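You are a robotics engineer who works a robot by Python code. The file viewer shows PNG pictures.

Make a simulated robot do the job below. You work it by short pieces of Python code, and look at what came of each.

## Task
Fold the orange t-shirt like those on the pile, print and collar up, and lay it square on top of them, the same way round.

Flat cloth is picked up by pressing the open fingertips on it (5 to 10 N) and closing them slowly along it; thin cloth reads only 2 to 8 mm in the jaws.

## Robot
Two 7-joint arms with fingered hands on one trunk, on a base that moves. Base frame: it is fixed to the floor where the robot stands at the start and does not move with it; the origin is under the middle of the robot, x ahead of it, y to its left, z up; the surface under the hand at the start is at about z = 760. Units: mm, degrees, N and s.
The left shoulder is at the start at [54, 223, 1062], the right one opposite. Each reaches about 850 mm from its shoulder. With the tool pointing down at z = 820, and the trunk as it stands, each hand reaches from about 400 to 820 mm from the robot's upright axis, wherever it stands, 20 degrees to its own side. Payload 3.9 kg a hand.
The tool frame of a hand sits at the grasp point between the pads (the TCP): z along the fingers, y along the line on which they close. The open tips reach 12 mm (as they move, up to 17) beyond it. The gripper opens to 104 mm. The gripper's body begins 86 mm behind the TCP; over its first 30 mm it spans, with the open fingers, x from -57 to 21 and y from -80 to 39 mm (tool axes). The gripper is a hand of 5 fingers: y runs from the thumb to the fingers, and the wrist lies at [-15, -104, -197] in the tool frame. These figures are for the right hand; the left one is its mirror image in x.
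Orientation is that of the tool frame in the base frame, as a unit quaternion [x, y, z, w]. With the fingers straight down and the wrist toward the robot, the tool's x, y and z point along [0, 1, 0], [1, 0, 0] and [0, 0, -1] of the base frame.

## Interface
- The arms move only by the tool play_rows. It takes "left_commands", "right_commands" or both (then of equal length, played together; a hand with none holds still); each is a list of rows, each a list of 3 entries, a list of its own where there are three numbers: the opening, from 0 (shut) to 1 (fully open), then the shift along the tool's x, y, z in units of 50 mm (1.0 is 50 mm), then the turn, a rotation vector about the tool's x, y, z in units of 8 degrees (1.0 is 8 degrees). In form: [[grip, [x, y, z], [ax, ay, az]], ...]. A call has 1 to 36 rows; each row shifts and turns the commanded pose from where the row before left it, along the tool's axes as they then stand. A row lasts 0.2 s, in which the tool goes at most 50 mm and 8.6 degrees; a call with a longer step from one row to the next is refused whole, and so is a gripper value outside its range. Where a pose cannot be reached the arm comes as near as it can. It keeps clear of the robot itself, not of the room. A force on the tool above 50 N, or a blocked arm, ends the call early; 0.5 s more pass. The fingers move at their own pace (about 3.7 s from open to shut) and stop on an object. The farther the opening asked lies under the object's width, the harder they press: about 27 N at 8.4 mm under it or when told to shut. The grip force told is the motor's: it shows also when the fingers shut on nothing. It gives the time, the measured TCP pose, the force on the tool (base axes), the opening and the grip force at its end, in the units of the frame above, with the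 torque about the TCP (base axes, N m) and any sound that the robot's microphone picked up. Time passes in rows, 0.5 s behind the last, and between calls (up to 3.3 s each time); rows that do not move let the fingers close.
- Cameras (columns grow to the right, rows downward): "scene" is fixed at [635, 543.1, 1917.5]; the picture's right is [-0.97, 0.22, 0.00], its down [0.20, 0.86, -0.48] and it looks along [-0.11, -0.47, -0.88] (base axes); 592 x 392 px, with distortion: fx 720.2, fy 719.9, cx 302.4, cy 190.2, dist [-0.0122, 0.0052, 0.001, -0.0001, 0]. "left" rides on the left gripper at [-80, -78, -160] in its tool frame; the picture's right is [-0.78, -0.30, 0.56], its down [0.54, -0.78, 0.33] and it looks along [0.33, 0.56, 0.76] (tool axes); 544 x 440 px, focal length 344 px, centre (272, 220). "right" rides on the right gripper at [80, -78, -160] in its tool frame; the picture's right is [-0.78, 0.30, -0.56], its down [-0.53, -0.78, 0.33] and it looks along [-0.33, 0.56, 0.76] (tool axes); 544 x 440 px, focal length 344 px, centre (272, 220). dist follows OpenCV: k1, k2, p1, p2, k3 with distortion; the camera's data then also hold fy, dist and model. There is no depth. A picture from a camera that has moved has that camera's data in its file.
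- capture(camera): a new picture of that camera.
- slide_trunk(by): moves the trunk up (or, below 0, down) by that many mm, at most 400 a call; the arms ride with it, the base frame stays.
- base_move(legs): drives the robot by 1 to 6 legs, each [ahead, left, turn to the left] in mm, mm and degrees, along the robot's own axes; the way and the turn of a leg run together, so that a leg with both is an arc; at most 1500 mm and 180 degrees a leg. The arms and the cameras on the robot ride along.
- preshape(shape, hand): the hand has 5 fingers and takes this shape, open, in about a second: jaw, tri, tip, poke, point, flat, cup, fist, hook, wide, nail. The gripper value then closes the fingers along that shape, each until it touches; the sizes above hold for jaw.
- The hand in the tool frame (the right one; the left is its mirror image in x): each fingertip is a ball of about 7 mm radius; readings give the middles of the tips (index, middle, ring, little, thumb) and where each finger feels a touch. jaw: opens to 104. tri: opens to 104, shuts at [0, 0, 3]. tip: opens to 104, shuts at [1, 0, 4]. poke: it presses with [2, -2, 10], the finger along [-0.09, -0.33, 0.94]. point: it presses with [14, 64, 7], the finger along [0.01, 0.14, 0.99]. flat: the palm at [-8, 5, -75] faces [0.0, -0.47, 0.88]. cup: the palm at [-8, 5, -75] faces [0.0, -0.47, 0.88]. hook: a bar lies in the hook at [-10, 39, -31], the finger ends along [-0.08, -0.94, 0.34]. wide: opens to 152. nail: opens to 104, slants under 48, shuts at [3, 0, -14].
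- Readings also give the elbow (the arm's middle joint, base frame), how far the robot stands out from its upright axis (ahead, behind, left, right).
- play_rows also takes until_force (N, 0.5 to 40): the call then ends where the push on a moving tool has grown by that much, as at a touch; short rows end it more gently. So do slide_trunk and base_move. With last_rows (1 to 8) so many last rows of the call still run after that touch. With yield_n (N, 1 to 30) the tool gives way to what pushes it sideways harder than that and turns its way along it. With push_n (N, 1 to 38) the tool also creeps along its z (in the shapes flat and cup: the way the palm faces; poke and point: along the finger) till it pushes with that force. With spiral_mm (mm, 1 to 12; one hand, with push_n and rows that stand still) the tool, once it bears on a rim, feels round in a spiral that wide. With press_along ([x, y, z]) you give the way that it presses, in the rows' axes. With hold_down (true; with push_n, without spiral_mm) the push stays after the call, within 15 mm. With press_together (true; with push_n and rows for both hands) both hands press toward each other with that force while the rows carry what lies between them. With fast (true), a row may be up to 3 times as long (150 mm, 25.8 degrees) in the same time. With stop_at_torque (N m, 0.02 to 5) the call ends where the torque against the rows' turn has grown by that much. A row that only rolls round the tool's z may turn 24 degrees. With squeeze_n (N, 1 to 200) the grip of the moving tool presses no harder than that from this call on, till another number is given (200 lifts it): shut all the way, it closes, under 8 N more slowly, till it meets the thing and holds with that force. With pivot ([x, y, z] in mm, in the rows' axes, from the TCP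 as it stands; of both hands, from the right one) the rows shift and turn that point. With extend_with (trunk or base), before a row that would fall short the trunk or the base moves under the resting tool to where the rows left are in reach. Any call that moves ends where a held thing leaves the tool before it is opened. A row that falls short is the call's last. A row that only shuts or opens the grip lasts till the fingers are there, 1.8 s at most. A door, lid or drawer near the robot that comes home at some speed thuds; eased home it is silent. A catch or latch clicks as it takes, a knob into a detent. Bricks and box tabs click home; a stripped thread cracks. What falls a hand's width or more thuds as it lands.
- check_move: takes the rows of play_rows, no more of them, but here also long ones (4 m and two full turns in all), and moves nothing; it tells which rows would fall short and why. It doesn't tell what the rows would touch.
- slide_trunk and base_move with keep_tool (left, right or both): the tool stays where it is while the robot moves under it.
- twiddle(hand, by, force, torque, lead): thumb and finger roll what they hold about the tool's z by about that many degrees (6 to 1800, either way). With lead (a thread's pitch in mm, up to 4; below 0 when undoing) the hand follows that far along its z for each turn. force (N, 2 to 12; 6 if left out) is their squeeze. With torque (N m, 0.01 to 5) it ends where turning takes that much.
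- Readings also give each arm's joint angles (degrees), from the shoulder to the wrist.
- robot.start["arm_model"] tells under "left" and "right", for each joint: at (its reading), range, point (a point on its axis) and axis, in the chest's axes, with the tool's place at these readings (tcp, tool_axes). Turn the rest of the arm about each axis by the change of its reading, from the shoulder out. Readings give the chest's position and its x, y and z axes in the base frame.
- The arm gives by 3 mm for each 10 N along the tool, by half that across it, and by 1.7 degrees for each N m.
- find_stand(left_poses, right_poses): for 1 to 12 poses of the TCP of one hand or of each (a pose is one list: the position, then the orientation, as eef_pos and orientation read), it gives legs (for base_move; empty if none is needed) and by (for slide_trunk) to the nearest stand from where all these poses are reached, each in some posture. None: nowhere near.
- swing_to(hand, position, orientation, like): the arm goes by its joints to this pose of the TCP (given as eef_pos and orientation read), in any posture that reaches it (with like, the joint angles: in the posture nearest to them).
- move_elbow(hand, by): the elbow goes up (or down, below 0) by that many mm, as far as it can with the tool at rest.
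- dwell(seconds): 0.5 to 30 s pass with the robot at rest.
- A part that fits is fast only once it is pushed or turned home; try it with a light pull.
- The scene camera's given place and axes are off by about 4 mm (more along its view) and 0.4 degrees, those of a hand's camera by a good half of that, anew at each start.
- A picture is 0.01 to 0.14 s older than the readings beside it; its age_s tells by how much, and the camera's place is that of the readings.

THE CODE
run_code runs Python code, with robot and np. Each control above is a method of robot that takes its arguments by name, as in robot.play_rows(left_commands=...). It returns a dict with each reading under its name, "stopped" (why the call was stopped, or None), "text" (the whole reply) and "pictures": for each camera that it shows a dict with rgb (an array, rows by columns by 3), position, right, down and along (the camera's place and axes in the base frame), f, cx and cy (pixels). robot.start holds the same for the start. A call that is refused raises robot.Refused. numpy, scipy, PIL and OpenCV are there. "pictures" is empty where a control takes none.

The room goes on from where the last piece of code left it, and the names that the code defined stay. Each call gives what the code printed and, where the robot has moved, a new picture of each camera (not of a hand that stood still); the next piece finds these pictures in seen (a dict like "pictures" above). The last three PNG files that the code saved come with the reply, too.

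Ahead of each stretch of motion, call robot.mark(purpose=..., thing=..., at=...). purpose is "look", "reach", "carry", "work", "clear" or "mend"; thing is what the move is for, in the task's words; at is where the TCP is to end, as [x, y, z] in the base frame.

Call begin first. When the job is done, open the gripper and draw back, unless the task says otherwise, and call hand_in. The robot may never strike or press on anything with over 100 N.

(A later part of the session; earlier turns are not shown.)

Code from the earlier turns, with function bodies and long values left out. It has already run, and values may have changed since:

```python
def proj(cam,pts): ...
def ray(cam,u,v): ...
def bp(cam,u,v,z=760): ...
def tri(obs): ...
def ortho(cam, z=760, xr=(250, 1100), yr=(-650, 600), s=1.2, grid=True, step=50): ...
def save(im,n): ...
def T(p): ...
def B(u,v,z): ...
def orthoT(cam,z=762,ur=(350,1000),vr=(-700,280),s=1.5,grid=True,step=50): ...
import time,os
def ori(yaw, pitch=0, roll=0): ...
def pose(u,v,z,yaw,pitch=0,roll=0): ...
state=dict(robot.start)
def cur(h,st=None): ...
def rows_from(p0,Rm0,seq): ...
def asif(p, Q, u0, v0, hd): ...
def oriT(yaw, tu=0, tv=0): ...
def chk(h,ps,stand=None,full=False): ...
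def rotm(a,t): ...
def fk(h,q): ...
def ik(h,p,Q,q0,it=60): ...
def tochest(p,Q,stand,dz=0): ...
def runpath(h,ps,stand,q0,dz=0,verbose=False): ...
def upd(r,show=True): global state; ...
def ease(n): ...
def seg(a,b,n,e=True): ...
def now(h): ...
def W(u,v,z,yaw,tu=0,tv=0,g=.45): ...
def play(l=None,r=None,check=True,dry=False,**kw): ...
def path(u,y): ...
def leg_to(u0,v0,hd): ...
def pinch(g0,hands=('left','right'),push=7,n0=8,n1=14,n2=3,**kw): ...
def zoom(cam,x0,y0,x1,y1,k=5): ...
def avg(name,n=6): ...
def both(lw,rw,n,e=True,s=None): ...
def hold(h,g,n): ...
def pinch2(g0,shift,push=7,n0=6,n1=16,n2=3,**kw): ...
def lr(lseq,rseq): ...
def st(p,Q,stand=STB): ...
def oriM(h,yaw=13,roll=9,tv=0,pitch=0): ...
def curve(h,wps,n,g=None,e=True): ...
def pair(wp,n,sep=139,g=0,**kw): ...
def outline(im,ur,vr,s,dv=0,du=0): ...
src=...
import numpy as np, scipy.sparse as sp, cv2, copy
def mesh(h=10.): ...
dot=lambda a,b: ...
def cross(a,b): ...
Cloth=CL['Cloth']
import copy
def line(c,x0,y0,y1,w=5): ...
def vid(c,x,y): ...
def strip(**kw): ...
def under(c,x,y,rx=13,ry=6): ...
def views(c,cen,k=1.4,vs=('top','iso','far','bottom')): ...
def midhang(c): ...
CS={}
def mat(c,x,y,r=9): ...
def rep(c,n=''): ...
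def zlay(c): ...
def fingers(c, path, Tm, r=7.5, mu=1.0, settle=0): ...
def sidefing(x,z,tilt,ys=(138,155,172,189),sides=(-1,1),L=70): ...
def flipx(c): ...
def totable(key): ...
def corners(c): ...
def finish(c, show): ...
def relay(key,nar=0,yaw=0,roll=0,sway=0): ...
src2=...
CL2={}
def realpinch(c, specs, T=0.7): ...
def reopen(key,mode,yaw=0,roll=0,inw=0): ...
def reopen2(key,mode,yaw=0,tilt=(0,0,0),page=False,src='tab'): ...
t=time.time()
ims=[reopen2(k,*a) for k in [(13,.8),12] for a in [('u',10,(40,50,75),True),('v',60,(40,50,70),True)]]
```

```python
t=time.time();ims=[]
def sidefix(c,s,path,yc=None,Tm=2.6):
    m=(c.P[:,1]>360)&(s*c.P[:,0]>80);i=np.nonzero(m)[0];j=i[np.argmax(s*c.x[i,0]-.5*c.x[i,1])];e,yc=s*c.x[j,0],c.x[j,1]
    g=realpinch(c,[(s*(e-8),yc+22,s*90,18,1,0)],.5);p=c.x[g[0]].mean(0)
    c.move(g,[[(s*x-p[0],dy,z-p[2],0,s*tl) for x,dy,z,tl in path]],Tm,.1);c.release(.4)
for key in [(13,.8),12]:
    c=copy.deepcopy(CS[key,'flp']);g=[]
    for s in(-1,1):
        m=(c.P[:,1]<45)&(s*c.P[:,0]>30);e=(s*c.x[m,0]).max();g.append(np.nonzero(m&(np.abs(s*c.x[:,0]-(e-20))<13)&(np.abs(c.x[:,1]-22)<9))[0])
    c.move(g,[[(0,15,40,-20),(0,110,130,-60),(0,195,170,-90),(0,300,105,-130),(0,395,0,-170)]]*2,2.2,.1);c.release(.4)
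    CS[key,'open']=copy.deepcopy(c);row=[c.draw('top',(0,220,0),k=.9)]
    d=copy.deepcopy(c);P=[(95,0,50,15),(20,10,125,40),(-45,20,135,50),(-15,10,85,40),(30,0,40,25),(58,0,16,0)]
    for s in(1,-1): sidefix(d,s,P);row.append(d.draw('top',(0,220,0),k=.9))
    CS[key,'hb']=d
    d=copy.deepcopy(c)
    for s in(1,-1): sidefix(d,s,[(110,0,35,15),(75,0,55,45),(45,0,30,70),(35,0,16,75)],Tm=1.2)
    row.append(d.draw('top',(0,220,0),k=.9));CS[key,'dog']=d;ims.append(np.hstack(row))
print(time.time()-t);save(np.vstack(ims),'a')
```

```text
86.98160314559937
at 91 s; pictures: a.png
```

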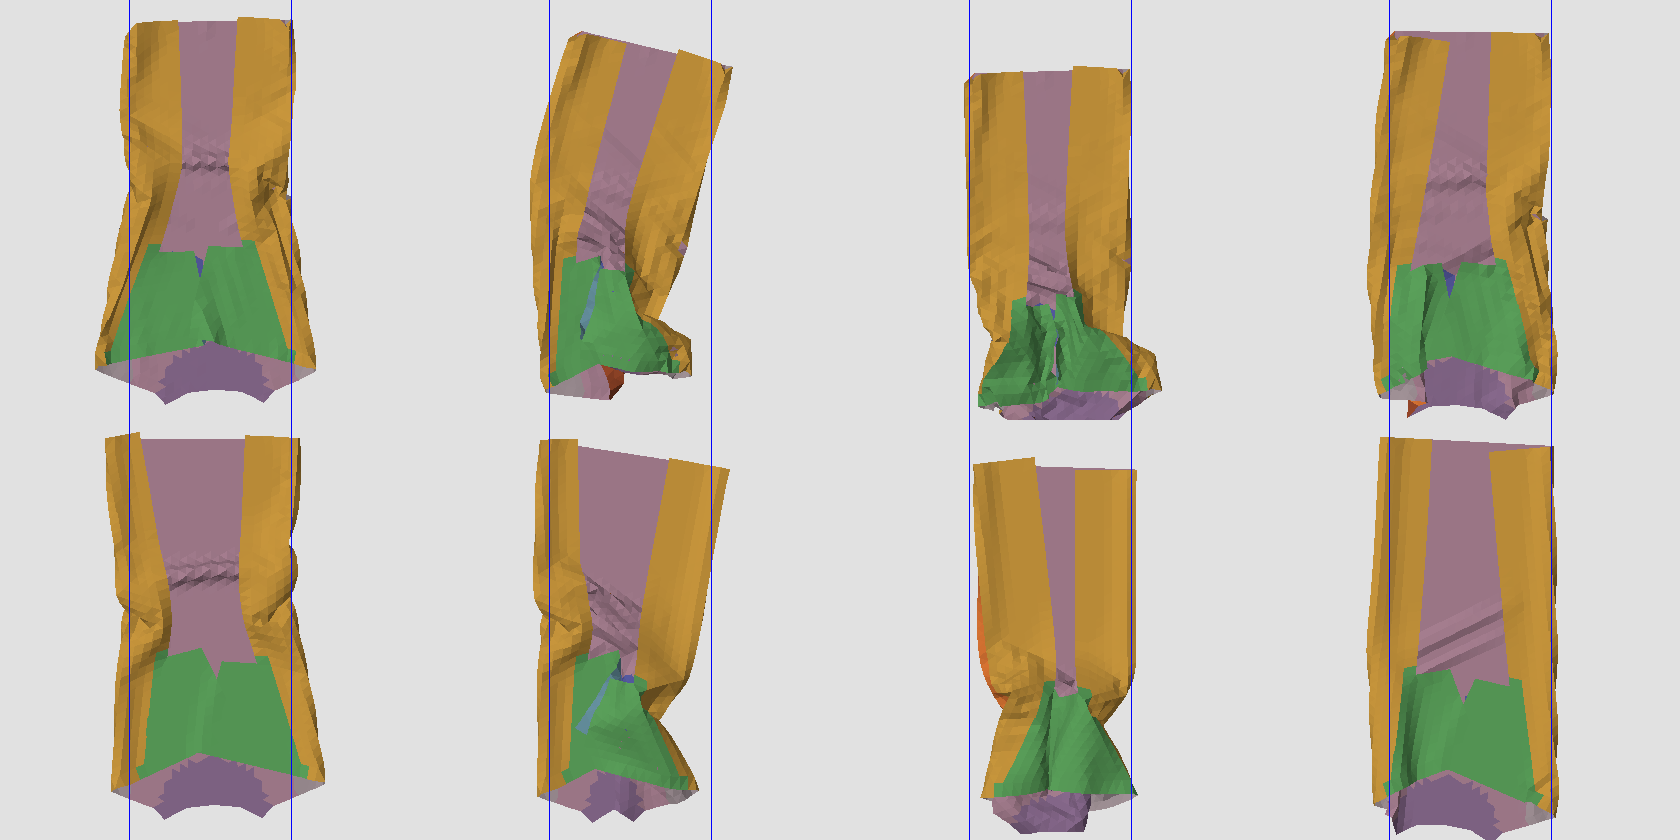

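```python
import inspect
print(list(CS.keys()))
for c in ['scene','left','right']:
    r=robot.capture(camera=c)
    p=r['pictures'][c]
    from PIL import Image
    im=Image.fromarray(p['rgb']).resize((p['rgb'].shape[1]*2,p['rgb'].shape[0]*2),Image.LANCZOS)
    im.save(f'now_{c}.png')
```

```text
[12, (12, 'held'), (12, 'pile'), 17, (17, 'held'), (17, 'pile'), (14, 0.45), ((14, 0.45), 'held'), ((14, 0.45), 'pile'), (13, 0.8), ((13, 0.8), 'held'), ((13, 0.8), 'pile'), ((13, 0.8), 'z'), (12, 'z'), ((13, 0.8), 'push', 65), ((13, 0.8), 'push', 10), (12, 'push', 65), (12, 'push', 10), ((13, 0.8), 'fd'), ((13, 0.8), 'fdp'), (12, 'fd'), (12, 'fdp'), ((13, 0.8), 'tab'), ((13, 0.8), 'neck'), ((13, 0.8), 'corner'), (12, 'tab'), (12, 'neck'), (12, 'corner'), ((13, 0.8), 'hang2'), ((13, 0.8), 'q1'), ((13, 0.8), 'q2'), (12, 'hang2'), (12, 'q1'), (12, 'q2'), ((13, 0.8), 'r', 'plain'), ((13, 0.8), 'r', 'yaw'), (12, 'r', 'plain'), (12, 'r', 'yaw'), ((13, 0.8), 'lite'), (12, 'lite'), ((13, 0.8), 'flp'), (12, 'flp'), ((13, 0.8), 'ro', 'u', 15, 0), ((13, 0.8), 'ro', 'v', 90, 0), (12, 'ro', 'u', 15, 0), (12, 'ro', 'v', 90, 0), ((13, 0.8), 'ro', 'd', 60, 0), ((13, 0.8), 'ro', 'u', 15, -45), (12, 'ro', 'd', 60, 0), (12, 'ro', 'u', 15, -45), ((13, 0.8), 'ro2', 'u', 10, False), ((13, 0.8), 'ro2', 'v', 80, False), (12, 'ro2', 'u', 10, False), (12, 'ro2', 'v', 80, False), ((13, 0.8), 'ro2', 'u', 10, True), ((13, 0.8), 'ro2', 'v', 60, True), (12, 'ro2', 'u', 10, True), (12, 'ro2', 'v', 60, True), ((13, 0.8), 'open'), ((13, 0.8), 'hb'), ((13, 0.8), 'dog'), (12, 'open'), (12, 'hb'), (12, 'dog')]
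at 91 s; pictures: now_scene.png, now_left.png, now_right.png
```

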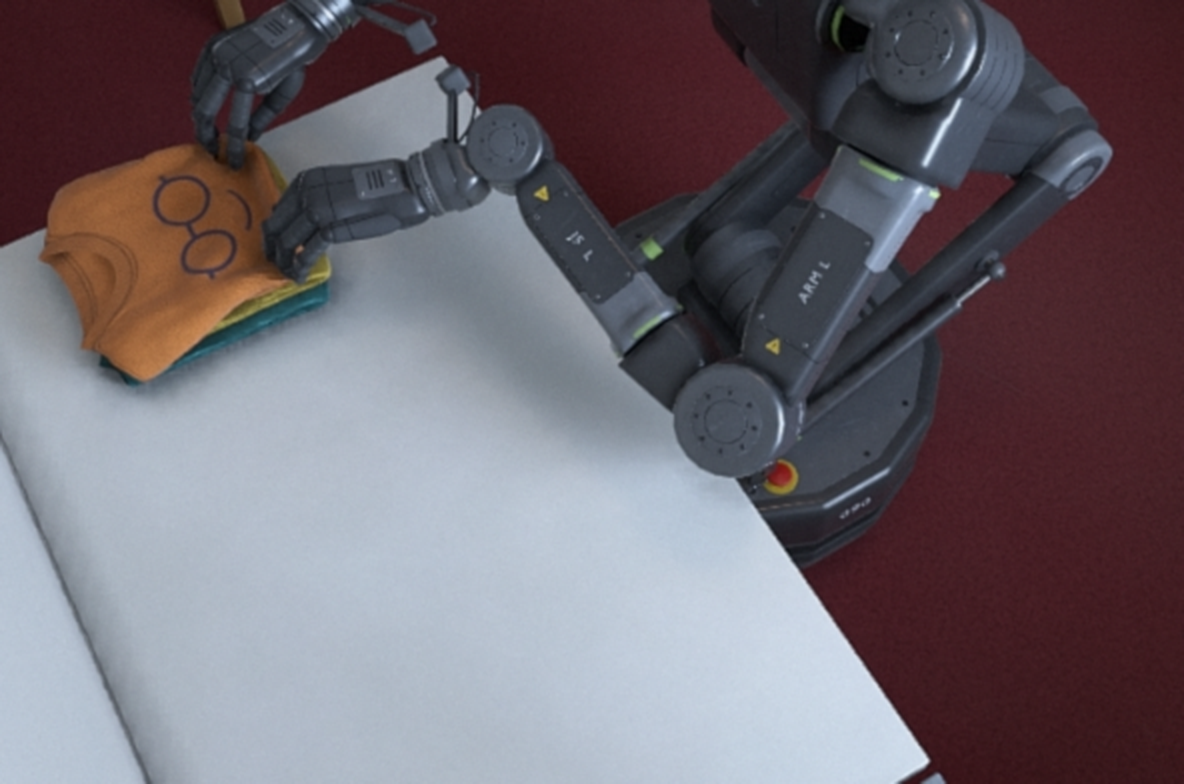

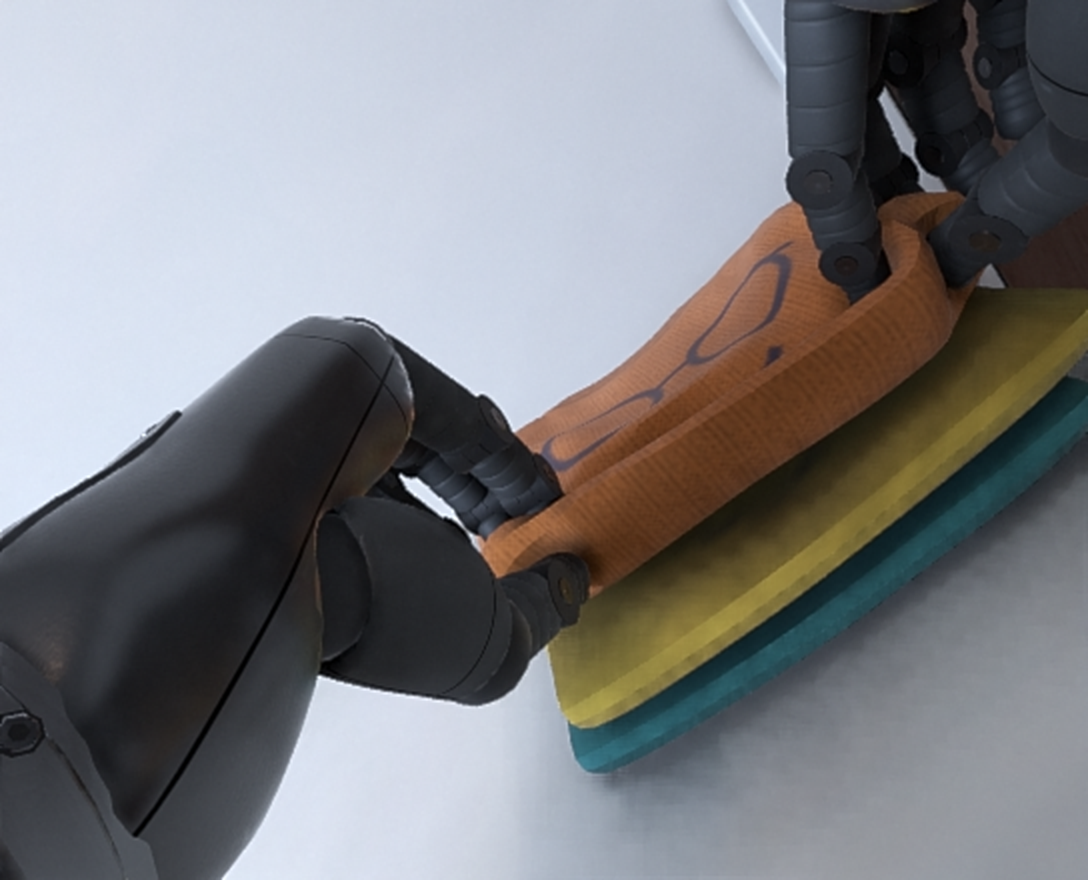

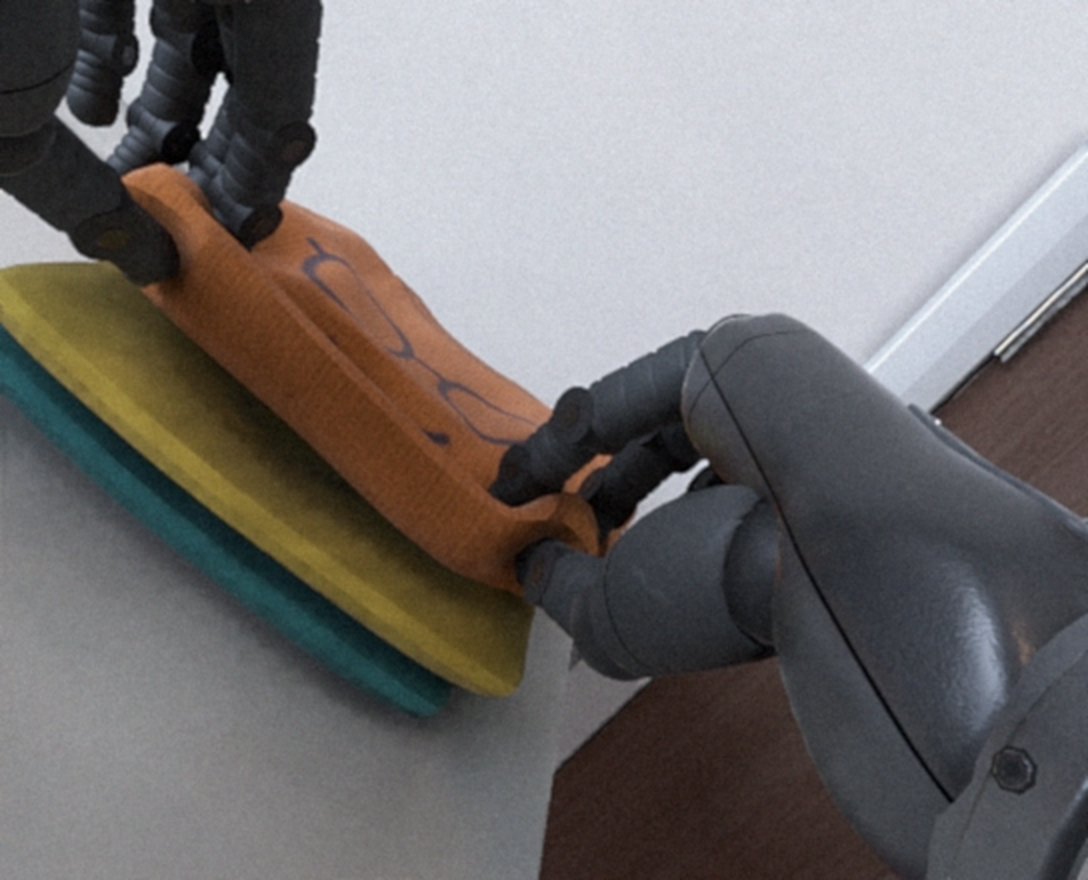

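```python
import copy,time
rows=[]
t0=time.time()
for key in [(13,.8),12]:
    row=[CS[key,'dog'].draw('top',(0,CS[key,'dog'].x[:,1].mean(),0),k=0.85)]
    CS[key,'dogfin']=finish(CS[key,'dog'],row)
    row.append(views(CS[key,'pile'],tuple(CS[key,'pile'].x.mean(0)),vs=('top',)))
    rows.append(row); print(time.time()-t0)
def cat(rows):
    rr=[]
    for row in rows:
        row=[np.array(a) for a in row]
        h=max(a.shape[0] for a in row)
        rr.append(np.hstack([np.pad(a,((0,h-a.shape[0]),(0,0),(0,0))) for a in row]))
    w=max(a.shape[1] for a in rr)
    return np.vstack([np.pad(a,((0,0),(0,w-a.shape[1]),(0,0))) for a in rr])
Image.fromarray(cat(rows)).save('sim.png')
```

```text
final [(20, -120, 79), (60, -126, 86), (110, -122, 99), (160, -119, 102), (190, -116, 98)] y 0.0 223.0 h 39.0 24.0
19.012117385864258
final [(20, -115, 103), (60, -126, 99), (110, -123, 99), (160, -112, 97), (190, -106, 94)] y 0.0 225.0 h 35.0 19.0
39.65404534339905
at 91 s; pictures: none, as the robot has not moved
```

```python
a=cat(rows);print(a.shape,a.dtype)
Image.fromarray(a.astype(np.uint8)).save('sim_a1.png')
```

```text
(840, 2100, 3) uint8
at 91 s; pictures: none, as the robot has not moved
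```

```python
import os
print(os.getcwd(), os.path.getsize('sim_a1.png'))
Image.fromarray(a).resize((1400,560),Image.LANCZOS).save('sim_a2.png')
```

```text
/workdir/runs/start0 205247
at 91 s; pictures: sim_a2.png
```

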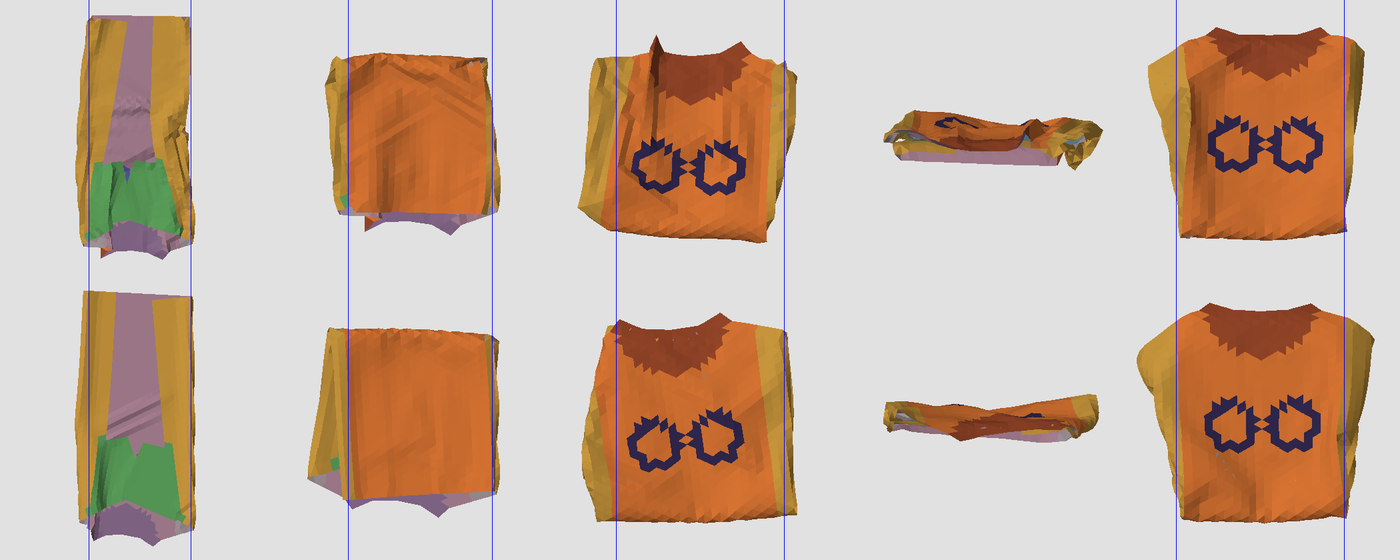

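```python
print(os.cpu_count())
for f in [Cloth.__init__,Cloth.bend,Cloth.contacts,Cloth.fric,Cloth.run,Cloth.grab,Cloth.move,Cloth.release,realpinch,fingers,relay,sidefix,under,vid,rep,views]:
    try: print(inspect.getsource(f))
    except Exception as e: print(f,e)
```

```text
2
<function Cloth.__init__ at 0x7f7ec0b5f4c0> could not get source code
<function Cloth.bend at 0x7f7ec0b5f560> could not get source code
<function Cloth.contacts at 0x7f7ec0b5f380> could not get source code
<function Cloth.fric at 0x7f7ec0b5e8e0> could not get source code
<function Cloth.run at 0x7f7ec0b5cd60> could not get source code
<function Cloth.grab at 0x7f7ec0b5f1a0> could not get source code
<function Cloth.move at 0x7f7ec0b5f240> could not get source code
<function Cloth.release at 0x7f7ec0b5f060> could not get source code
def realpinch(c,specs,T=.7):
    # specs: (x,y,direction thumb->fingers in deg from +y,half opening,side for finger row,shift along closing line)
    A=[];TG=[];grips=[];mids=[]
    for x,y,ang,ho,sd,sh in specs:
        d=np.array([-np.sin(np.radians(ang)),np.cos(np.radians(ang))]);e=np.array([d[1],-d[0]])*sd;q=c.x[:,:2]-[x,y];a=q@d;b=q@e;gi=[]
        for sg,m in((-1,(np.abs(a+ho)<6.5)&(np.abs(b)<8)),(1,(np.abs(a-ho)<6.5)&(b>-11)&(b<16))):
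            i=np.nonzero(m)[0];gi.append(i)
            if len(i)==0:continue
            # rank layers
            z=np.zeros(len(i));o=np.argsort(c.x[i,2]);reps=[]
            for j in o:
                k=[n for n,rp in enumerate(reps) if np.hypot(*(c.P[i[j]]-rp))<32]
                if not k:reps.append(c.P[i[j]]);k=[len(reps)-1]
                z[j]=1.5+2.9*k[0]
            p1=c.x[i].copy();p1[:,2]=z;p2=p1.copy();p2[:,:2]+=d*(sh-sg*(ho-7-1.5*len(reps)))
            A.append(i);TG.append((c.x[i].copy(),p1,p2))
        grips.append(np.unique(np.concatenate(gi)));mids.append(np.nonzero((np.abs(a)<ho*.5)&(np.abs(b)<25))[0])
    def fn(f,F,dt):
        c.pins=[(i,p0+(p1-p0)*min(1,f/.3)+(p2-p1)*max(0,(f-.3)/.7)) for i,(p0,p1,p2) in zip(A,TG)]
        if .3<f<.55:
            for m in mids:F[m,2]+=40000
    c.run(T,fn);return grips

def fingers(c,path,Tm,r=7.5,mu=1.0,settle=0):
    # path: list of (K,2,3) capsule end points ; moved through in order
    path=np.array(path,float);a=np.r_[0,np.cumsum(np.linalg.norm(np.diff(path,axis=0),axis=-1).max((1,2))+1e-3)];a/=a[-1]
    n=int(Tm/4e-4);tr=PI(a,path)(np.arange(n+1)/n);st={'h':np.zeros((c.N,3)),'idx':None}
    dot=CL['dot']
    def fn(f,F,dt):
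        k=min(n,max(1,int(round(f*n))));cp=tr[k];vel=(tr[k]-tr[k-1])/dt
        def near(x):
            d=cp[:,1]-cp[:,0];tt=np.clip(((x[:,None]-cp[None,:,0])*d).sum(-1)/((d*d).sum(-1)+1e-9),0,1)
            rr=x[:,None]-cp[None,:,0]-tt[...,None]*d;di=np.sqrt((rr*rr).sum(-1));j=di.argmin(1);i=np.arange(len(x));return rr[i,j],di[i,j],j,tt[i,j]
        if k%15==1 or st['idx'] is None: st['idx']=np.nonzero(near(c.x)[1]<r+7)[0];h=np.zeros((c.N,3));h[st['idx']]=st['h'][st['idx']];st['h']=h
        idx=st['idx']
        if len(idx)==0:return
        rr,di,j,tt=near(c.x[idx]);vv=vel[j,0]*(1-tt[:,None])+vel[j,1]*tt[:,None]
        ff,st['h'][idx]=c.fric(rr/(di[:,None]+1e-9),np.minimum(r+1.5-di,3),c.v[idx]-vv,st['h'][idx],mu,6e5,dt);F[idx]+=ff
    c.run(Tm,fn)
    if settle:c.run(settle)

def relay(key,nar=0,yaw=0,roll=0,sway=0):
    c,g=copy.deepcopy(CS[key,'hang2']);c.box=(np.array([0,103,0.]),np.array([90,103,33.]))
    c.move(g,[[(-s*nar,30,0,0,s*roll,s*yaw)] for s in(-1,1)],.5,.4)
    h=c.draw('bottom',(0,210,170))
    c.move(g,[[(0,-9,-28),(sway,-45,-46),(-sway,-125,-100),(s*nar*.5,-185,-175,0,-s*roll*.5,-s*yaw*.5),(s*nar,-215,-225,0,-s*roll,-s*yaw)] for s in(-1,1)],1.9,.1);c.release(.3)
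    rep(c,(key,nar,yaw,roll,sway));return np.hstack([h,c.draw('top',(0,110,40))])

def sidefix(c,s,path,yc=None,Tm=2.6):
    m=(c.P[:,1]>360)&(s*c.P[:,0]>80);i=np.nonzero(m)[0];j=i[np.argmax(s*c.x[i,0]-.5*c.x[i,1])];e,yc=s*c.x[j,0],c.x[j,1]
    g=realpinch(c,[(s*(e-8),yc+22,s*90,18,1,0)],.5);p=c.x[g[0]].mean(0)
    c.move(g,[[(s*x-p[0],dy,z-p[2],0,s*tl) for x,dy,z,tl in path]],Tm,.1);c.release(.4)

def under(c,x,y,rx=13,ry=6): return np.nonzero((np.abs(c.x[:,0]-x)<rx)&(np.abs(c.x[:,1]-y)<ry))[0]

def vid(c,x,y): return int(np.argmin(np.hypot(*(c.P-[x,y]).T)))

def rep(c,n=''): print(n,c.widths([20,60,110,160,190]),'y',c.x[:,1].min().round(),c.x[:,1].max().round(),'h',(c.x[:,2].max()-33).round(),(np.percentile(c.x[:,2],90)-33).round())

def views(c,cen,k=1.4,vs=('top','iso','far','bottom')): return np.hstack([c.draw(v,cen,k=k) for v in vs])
at 91 s; pictures: none, as the robot has not moved
```

```python
import cv2
c=CS[(13,.8),'pile'];print(c.N,np.unique(c.P[:,1].round())[:60],np.unique(c.P[:,0].round()))
print(c.box,c.mu,c.mucc,c.yl,c.th)
def xsec(c,pys=(410,370,320,30),k=2.0,caps=None,W=620,H=240):
    im=np.full((H,W,3),235,np.uint8)
    f=lambda x,z:(int(W/2+x*k),int(H-10-z*k))
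    cv2.rectangle(im,f(-90,33),f(90,0),(200,200,90),-1);cv2.line(im,f(-150,0),f(150,0),(0,0,0))
    ys=np.unique(c.P[:,1].round())
    for py,col in zip(pys,[(220,80,0),(0,140,0),(0,0,220),(120,120,120)]):
        y=ys[np.argmin(abs(ys-py))];i=np.nonzero(abs(c.P[:,1]-y)<1)[0];i=i[np.argsort(c.P[i,0])]
        cv2.polylines(im,[np.array([f(p[0],p[2]) for p in c.x[i]])],False,col,2,cv2.LINE_AA)
    if caps is not None:
        for a,b in caps: cv2.line(im,f(a[0],a[2]),f(b[0],b[2]),(60,60,60),int(15*k))
    return im
ims=[[xsec(CS[key,'pile']) for key in [(13,.8),12]],[xsec(CS[(13,.8),'push',10]),xsec(CS[12,'push',10])],[xsec(CS[(13,.8),'r','yaw']),xsec(CS[12,'r','yaw'])]]
Image.fromarray(cat(ims)).save('xs1.png')
for k in [((13,.8),'pile'),(12,'pile'),((13,.8),'push',10),(12,'push',10),((13,.8),'push',65),(12,'push',65),((13,.8),'corner'),(12,'corner'),((13,.8),'r','yaw'),(12,'r','yaw'),((13,.8),'lite'),(12,'lite')]: rep(CS[k],k)
```

```text
1702 [  0.  10.  16.  20.  21.  26.  30.  31.  36.  40.  42.  47.  50.  52.
  57.  60.  62.  68.  70.  73.  78.  80.  83.  88.  90.  94.  99. 100.
 104. 109. 110. 114. 120. 125. 130. 135. 140. 146. 150. 151. 156. 160.
 161. 166. 170. 172. 177. 180. 182. 187. 190. 192. 198. 200. 203. 208.
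 210. 213. 218. 220.] [-259. -254. -251. -248. -243. -242. -237. -234. -232. -226. -225. -220.
 -217. -216. -215. -210. -209. -207. -204. -200. -198. -195. -192. -189.
 -186. -184. -180. -176. -175. -171. -167. -162. -159. -157. -153. -150.
 -147. -144. -142. -138. -135. -132. -128. -126. -123. -118. -117. -114.
 -108. -104.  -99.  -98.  -94.  -90.  -88.  -85.  -81.  -79.  -76.  -72.
  -69.  -66.  -63.  -60.  -59.  -54.  -49.  -46.  -45.  -39.  -38.  -36.
  -30.  -29.  -27.  -20.  -18.  -10.   -9.    0.    9.   10.   18.   20.
   27.   29.   30.   36.   38.   39.   45.   46.   49.   54.   59.   60.
   63.   66.   69.   72.   76.   79.   81.   85.   88.   90.   94.   98.
   99.  104.  108.  114.  117.  118.  123.  126.  128.  132.  135.  138.
  142.  144.  147.  150.  153.  157.  159.  162.  167.  171.  175.  176.
  180.  184.  186.  189.  192.  195.  198.  200.  204.  207.  209.  210.
  215.  216.  217.  220.  225.  226.  232.  234.  237.  242.  243.  248.
  251.  254.  259.]
(array([  0., 103.,   0.]), array([ 90., 103.,  33.])) 0.5 0.6 0.8 2.8
((13, 0.8), 'pile') [(20, -92, 87), (60, -100, 94), (110, -109, 98), (160, -123, 105), (190, -115, 107)] y -8.0 220.0 h 37.0 22.0
(12, 'pile') [(20, -96, 94), (60, -101, 100), (110, -114, 108), (160, -134, 116), (190, -117, 120)] y -14.0 223.0 h 35.0 17.0
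((13, 0.8), 'push', 10) [(20, -91, 87), (60, -99, 94), (110, -105, 96), (160, -122, 101), (190, -123, 102)] y -8.0 227.0 h 37.0 22.0
(12, 'push', 10) [(20, -96, 96), (60, -100, 101), (110, -109, 111), (160, -136, 116), (190, -123, 116)] y -15.0 223.0 h 33.0 18.0
((13, 0.8), 'push', 65) [(20, -91, 87), (60, -100, 93), (110, -106, 94), (160, -121, 92), (190, -122, 101)] y -8.0 229.0 h 38.0 23.0
(12, 'push', 65) [(20, -96, 96), (60, -101, 102), (110, -115, 112), (160, -133, 116), (190, -118, 116)] y -16.0 222.0 h 31.0 15.0
((13, 0.8), 'corner') [(20, -95, 94), (60, -101, 86), (110, -107, 87), (160, -116, 86), (190, -122, 83)] y -239.0 206.0 h -0.0 -16.0
(12, 'corner') [(20, -168, 165), (60, -167, 167), (110, -166, 168), (160, -164, 169), (190, -164, 170)] y -246.0 205.0 h -20.0 -30.0
((13, 0.8), 'r', 'yaw') [(20, -112, 77), (60, -195, 130), (110, -194, 182), (160, -191, 173), (190, -189, 167)] y 0.0 445.0 h -3.0 -23.0
(12, 'r', 'yaw') [(20, -99, 99), (60, -169, 169), (110, -173, 172), (160, -181, 169), (190, -175, 167)] y 0.0 453.0 h -3.0 -27.0
((13, 0.8), 'lite') [(20, -91, 89), (60, -94, 86), (110, -97, 85), (160, -99, 84), (190, -99, 83)] y -212.0 199.0 h 5.0 -11.0
(12, 'lite') [(20, -96, 101), (60, -104, 103), (110, -111, 104), (160, -113, 106), (190, -111, 106)] y -241.0 199.0 h 10.0 -13.0
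at 91 s; pictures: xs1.png
```

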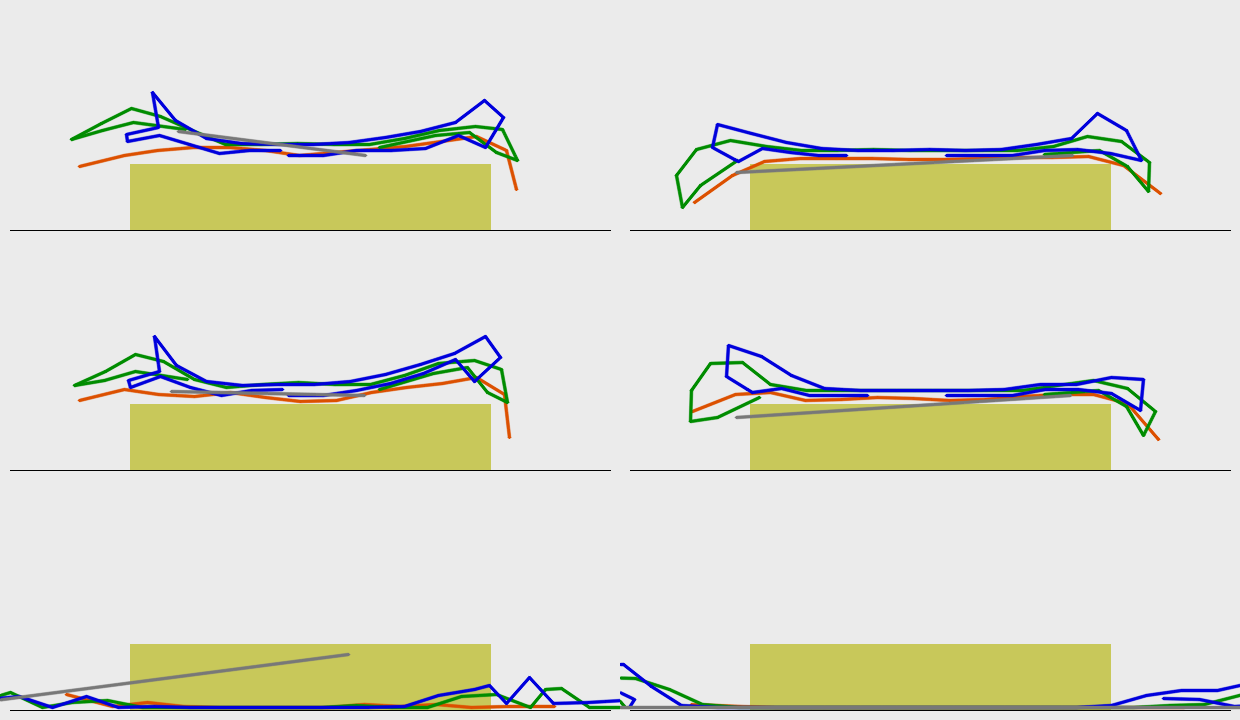

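```python
import multiprocessing as mp
def score(c):
    x=c.x;lo,hi=np.percentile(x[:,0],[1.5,98.5]);w=x[:,0].max()-x[:,0].min()
    return dict(w=round(w),wp=round(hi-lo),L=round(x[:,1].max()-x[:,1].min()),h=round(x[:,2].max()-33),h90=round(np.percentile(x[:,2],90)-33))
def relay2(a):
    key,p=a
    nar,yaw,roll,pit,keep,Tm=[p.get(k,d) for k,d in (('nar',0),('yaw',0),('roll',0),('pit',0),('keep',.5),('Tm',1.9))]
    c,g=copy.deepcopy(CS[key,'hang2']);c.box=(np.array([0,103,0.]),np.array([90,103,33.]))
    c.move(g,[[(-s*nar,30,0,0,s*roll,s*yaw)] for s in(-1,1)],.5,.3)
    h=c.draw('bottom',(0,210,170),k=1.0,W=300)
    u=1-keep
    c.move(g,[[(0,-9,-28),(0,-45,-46),(0,-125,-100),(s*nar*u,-185,-175,0,-s*roll*u,-s*yaw*u),(s*nar*u,-210,-215,0,-s*roll*u,-s*yaw*u)] for s in(-1,1)],Tm,.05)
    h2=c.draw('top',(0,110,40),k=1.0,W=300)
    if keep>0: c.move(g,[[(s*nar*keep,-5,-10,0,-s*roll*keep,-s*yaw*keep)] for s in(-1,1)],.4,.05)
    c.release(.3)
    return score(c),np.vstack([h,h2,c.draw('top',(0,110,40),k=1.0,W=300)])
def pmap(f,args):
    with mp.get_context('fork').Pool(2) as P: return P.map(f,args,chunksize=1)
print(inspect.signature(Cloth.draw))
t0=time.time()
ps=[dict(),dict(nar=20,yaw=30,roll=25,keep=1),dict(nar=40,yaw=50,roll=25,keep=1),dict(nar=35,yaw=0,roll=45,keep=1),dict(nar=35,yaw=-30,roll=25,keep=1)]
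try:
    res=pmap(relay2,[(k,p) for p in ps for k in [(13,.8),12]])
except Exception as e:
    print('pool',repr(e));res=[relay2((k,p)) for p in ps for k in [(13,.8),12]]
for i,p in enumerate(ps): print(p,res[2*i][0],res[2*i+1][0])
print(time.time()-t0)
Image.fromarray(np.hstack([r[1] for r in res[0::2]])).save('m1a.png');Image.fromarray(np.hstack([r[1] for r in res[1::2]])).save('m1b.png')
```

```text
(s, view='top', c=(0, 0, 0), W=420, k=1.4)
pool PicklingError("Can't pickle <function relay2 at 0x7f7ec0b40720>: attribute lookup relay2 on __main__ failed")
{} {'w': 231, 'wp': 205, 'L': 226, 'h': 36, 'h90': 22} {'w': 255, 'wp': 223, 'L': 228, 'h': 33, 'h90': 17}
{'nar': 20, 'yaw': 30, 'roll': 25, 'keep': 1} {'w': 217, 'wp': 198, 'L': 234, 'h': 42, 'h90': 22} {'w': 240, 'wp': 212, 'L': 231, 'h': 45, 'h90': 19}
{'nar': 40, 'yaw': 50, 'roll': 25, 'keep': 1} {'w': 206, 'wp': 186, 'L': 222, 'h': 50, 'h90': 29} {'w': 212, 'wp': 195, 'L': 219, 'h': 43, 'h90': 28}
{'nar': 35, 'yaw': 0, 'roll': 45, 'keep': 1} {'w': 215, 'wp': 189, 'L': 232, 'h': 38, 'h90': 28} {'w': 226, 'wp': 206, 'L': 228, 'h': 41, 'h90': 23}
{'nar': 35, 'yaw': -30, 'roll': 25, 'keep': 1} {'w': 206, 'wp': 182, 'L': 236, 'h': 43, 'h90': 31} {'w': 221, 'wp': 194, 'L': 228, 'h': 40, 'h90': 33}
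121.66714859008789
at 91 s; pictures: m1a.png, m1b.png
```

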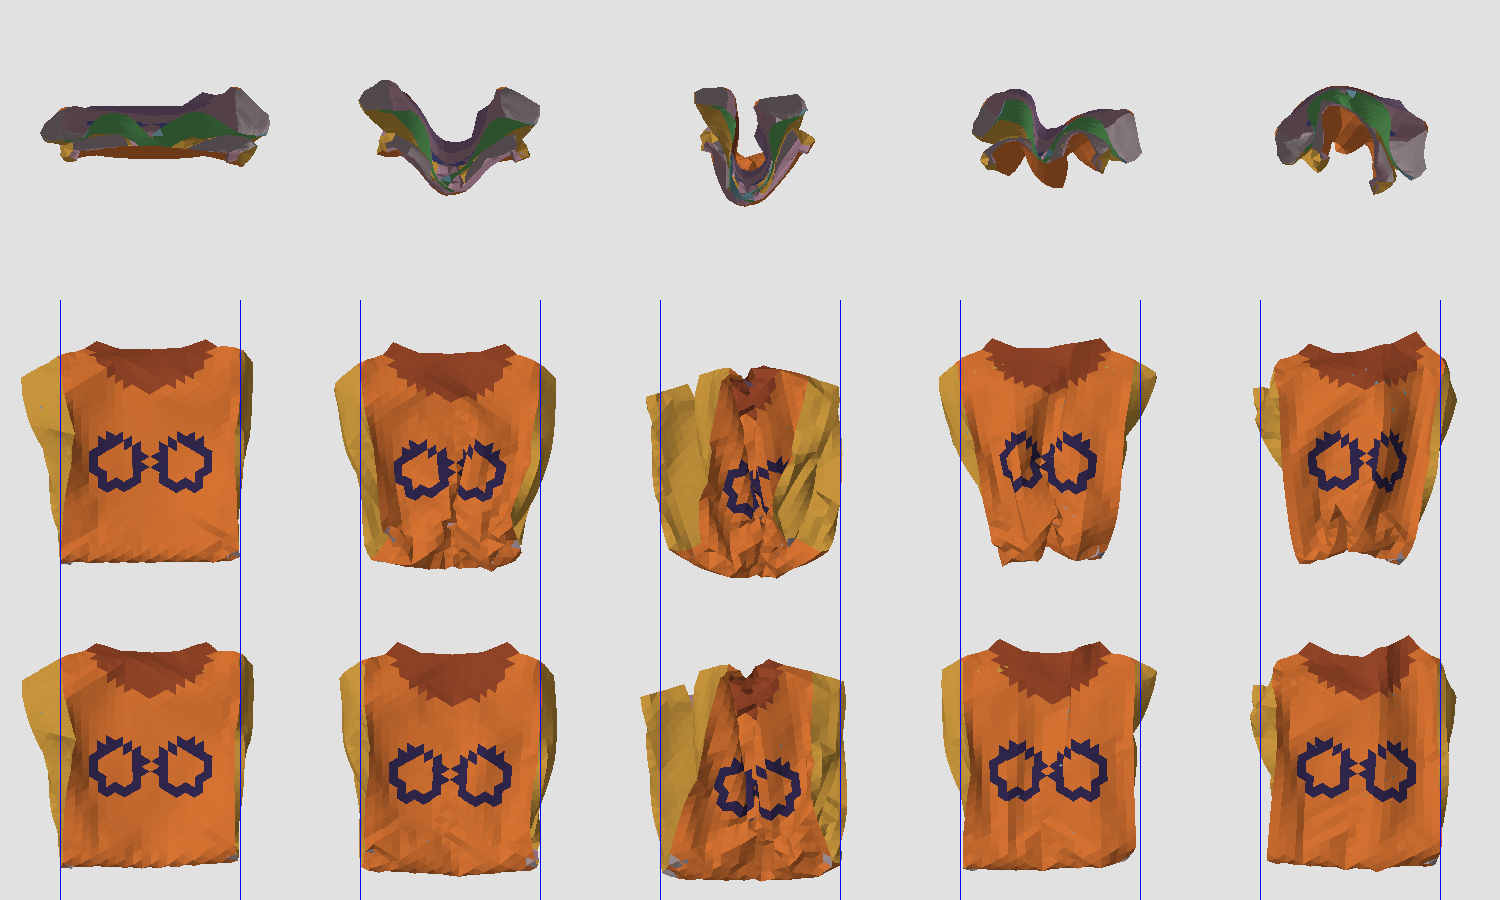

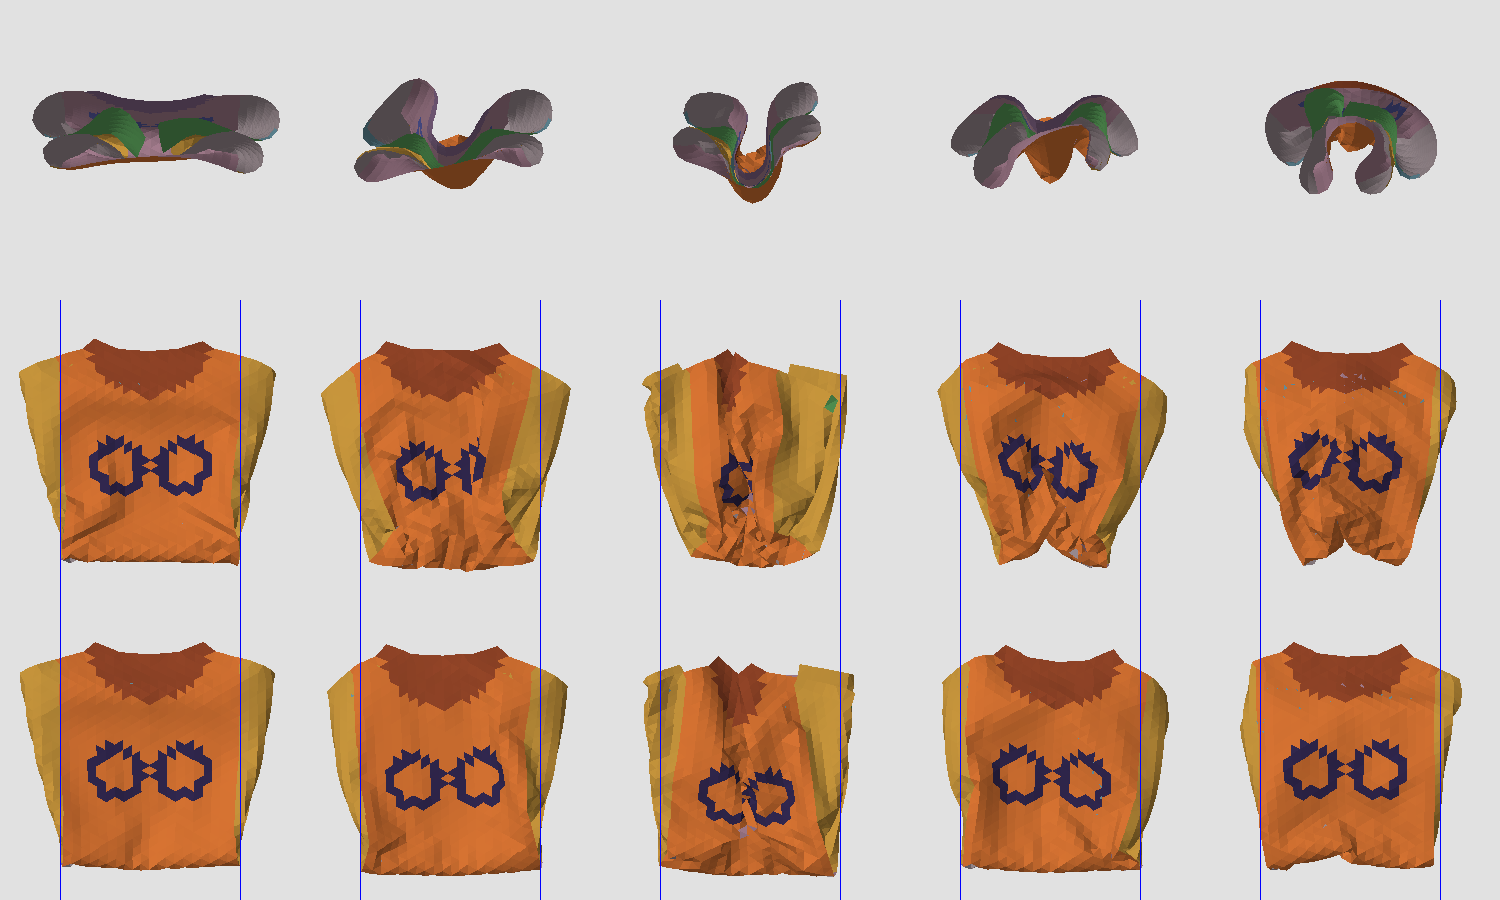

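```python
def pmap(f,args,n=2):
    ctx=mp.get_context('fork');q=ctx.Queue()
    def w(k):
        for i in range(k,len(args),n):
            try:q.put((i,f(args[i])))
            except Exception as e:q.put((i,repr(e)))
    P=[ctx.Process(target=w,args=(k,)) for k in range(n)]
    [p.start() for p in P];out=dict(q.get(timeout=170) for _ in args);[p.join() for p in P]
    return [out[i] for i in range(len(args))]
KEYS=[(13,.8),12]
def trial(f,ps,name):
    t0=time.time();res=pmap(f,[(k,p) for p in ps for k in KEYS])
    for i,p in enumerate(ps): print(p,*[list(r[0].values()) if not isinstance(r,str) else r for r in res[2*i:2*i+2]])
    print(round(time.time()-t0))
    for j in(0,1):
        a=np.hstack([r[1] for r in res[j::2]]);s=min(1,1500/a.shape[1])
        Image.fromarray(a).resize((int(a.shape[1]*s),int(a.shape[0]*s)),Image.LANCZOS).save(f'{name}{j}.png')
    return res
def relay2(a):
    key,p=a
    nar,yaw,roll,pit,keep,Tm,ov=[p.get(k,d) for k,d in (('nar',0),('yaw',0),('roll',0),('pit',0),('keep',1),('Tm',1.9),('ov',0))]
    c,g=copy.deepcopy(CS[key,'hang2']);c.box=(np.array([0,103,0.]),np.array([90,103,33.]))
    c.move(g,[[(-s*nar,30,0,0,s*roll,s*yaw)] for s in(-1,1)],.5,.3)
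    h=c.draw('bottom',(0,210,170),k=1.0,W=280)[60:230]
    u=1-keep
    c.move(g,[[(0,-9,-28),(0,-45,-46),(0,-125,-100),(s*nar*u,-185,-175,0,-s*roll*u,-s*yaw*u),(s*nar*u,-210,-215,0,-s*roll*u,-s*yaw*u)] for s in(-1,1)],Tm,.05)
    if keep>0: c.move(g,[[(s*(nar*keep+ov),-5,-10,0,-s*roll*keep,-s*yaw*keep)] for s in(-1,1)],.4,.05)
    c.release(.3)
    return score(c),np.vstack([h,c.draw('top',(0,110,40),k=1.0,W=280),c.draw('far',(0,110,40),k=1.0,W=280)[90:190]])
_=trial(relay2,[dict(nar=25,yaw=-30,roll=0),dict(nar=35,yaw=-45,roll=0),dict(nar=25,yaw=-45,roll=25),dict(nar=40,yaw=-50,roll=25),dict(nar=35,yaw=-30,roll=25,keep=.4),dict(nar=35,yaw=-15,roll=35)],'m2')
```

```text
{'nar': 25, 'yaw': -30, 'roll': 0} [218, 196, 227, 36, 29] [229, 203, 240, 43, 27]
{'nar': 35, 'yaw': -45, 'roll': 0} [214, 193, 229, 40, 30] [224, 202, 231, 42, 32]
{'nar': 25, 'yaw': -45, 'roll': 25} [212, 193, 231, 38, 28] [207, 195, 228, 49, 35]
{'nar': 40, 'yaw': -50, 'roll': 25} [198, 183, 223, 44, 32] [200, 185, 226, 42, 33]
{'nar': 35, 'yaw': -30, 'roll': 25, 'keep': 0.4} [208, 187, 226, 38, 31] [216, 196, 230, 42, 33]
{'nar': 35, 'yaw': -15, 'roll': 35} [220, 185, 226, 36, 29] [212, 190, 226, 46, 33]
75
at 91 s; pictures: m20.png, m21.png
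```

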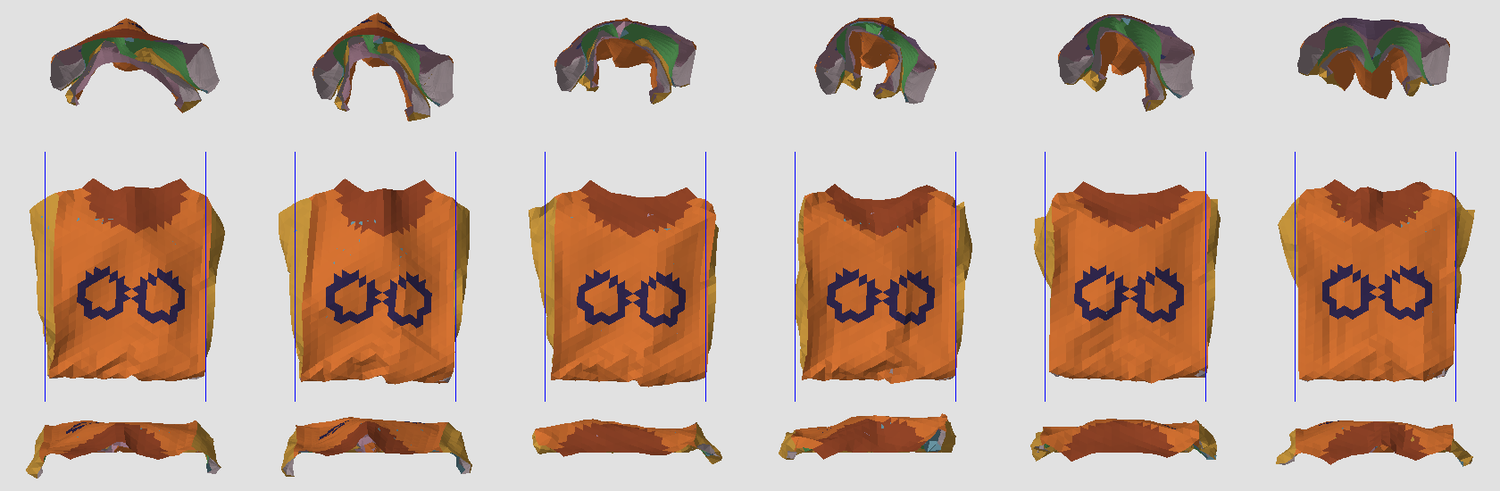

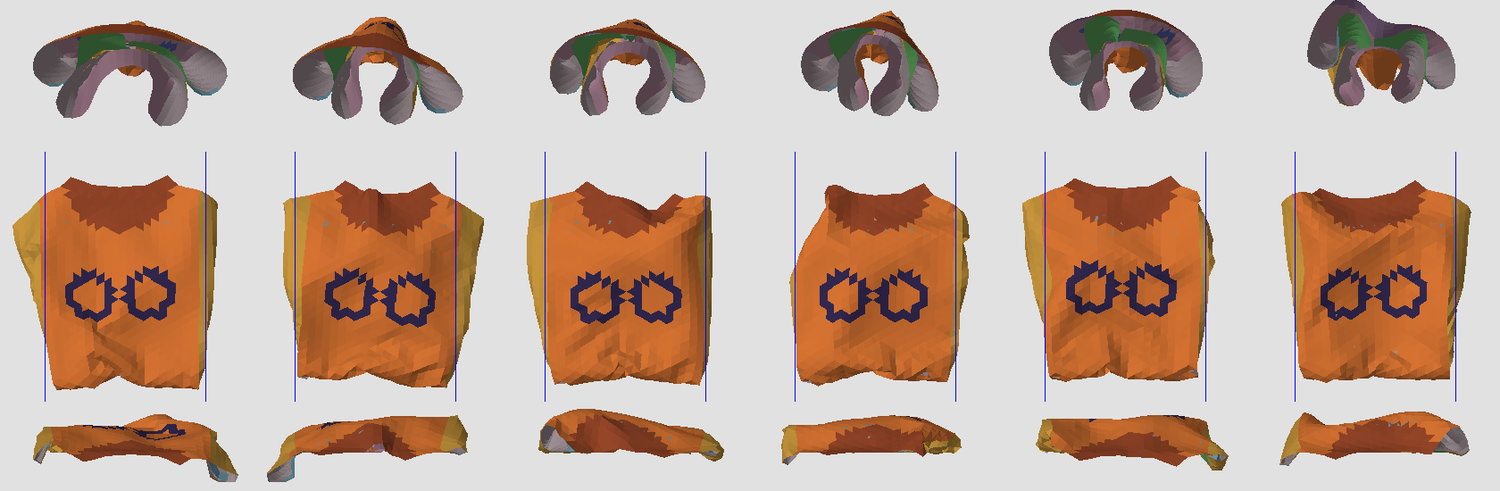

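```python
for key in KEYS:
  for st in ['held','hang2']:
    o=CS[key,st];print(key,st,type(o))
    if isinstance(o,tuple):
        c,g=o
        for k in g:
            X=c.x[k];print(len(k),X.mean(0).round(1),X.min(0).round(),X.max(0).round(),c.P[k].min(0),c.P[k].max(0))
            a=k[c.P[k,1]<c.P[k,1].mean()];b=k[c.P[k,1]>c.P[k,1].mean()];print('  hem->sh dir',(c.x[b].mean(0)-c.x[a].mean(0)).round(1))
        print(c.box,c.x.min(0).round(),c.x.max(0).round())
print(state.keys() if isinstance(state,dict) else state)
```

```text
(13, 0.8) held <class 'tuple'>
6 [-67.6   0.4  47.5] [-80.  -2.  43.] [-55.   3.  54.] [-126.  208.] [-63.  213.2]
  hem->sh dir [-2.3  5.2  2.3]
9 [69.8  2.3 45. ] [59. -3. 43.] [81.  8. 49.] [ 63. 208.] [126.  218.4]
  hem->sh dir [-0.  10.4 -0. ]
(array([  0., 103.,   0.]), array([ 90., 103.,  33.])) [-124.   -8.   16.] [107. 221.  68.]
(13, 0.8) hang2 <class 'tuple'>
6 [-67.6 185.4 272.5] [-80. 183. 268.] [-55. 188. 279.] [-126.  208.] [-63.  213.2]
  hem->sh dir [-2.3  5.2  2.3]
9 [ 69.8 187.3 270. ] [ 59. 182. 268.] [ 81. 193. 274.] [ 63. 208.] [126.  218.4]
  hem->sh dir [-0.  10.4 -0. ]
None [-117.  169.   51.] [116. 249. 279.]
12 held <class 'tuple'>
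8 [-71.4   2.4  47.1] [-81.  -3.  43.] [-63.   8.  54.] [-117.  208.] [-63.  218.4]
  hem->sh dir [ 0.  10.4 -0. ]
9 [70.6  2.3 46.2] [61. -3. 43.] [80.  8. 53.] [ 63. 208.] [126.  218.4]
  hem->sh dir [-0.  10.4  0. ]
(array([  0., 103.,   0.]), array([ 90., 103.,  33.])) [-129.  -13.    1.] [122. 223.  67.]
12 hang2 <class 'tuple'>
8 [-71.4 187.4 272.1] [-81. 182. 268.] [-63. 193. 279.] [-117.  208.] [-63.  218.4]
  hem->sh dir [ 0.  10.4 -0. ]
9 [ 70.6 187.3 271.2] [ 61. 182. 268.] [ 80. 193. 278.] [ 63. 208.] [126.  218.4]
  hem->sh dir [-0.  10.4  0. ]
None [-130.  165.   52.] [119. 242. 279.]
dict_keys(['stopped', 'text', 'time_s', 'left_eef_pos', 'left_orientation', 'left_force', 'left_torque', 'left_finger_gap', 'left_grasp_force', 'left_shape', 'left_fingertips', 'left_joint angles', 'left_elbow', 'right_eef_pos', 'right_orientation', 'right_force', 'right_torque', 'right_finger_gap', 'right_grasp_force', 'right_shape', 'right_fingertips', 'right_joint angles', 'right_elbow', 'trunk travel left (down, up)', 'robot x, y, heading', 'stands out', 'chest position', 'chest axes', 'pictures', 'arm_model', "left joints allow a turn about the tool's z of", 'left_mean force', 'right_mean force', "right joints allow a turn about the tool's z of"])
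at 91 s; pictures: none, as the robot has not moved
```

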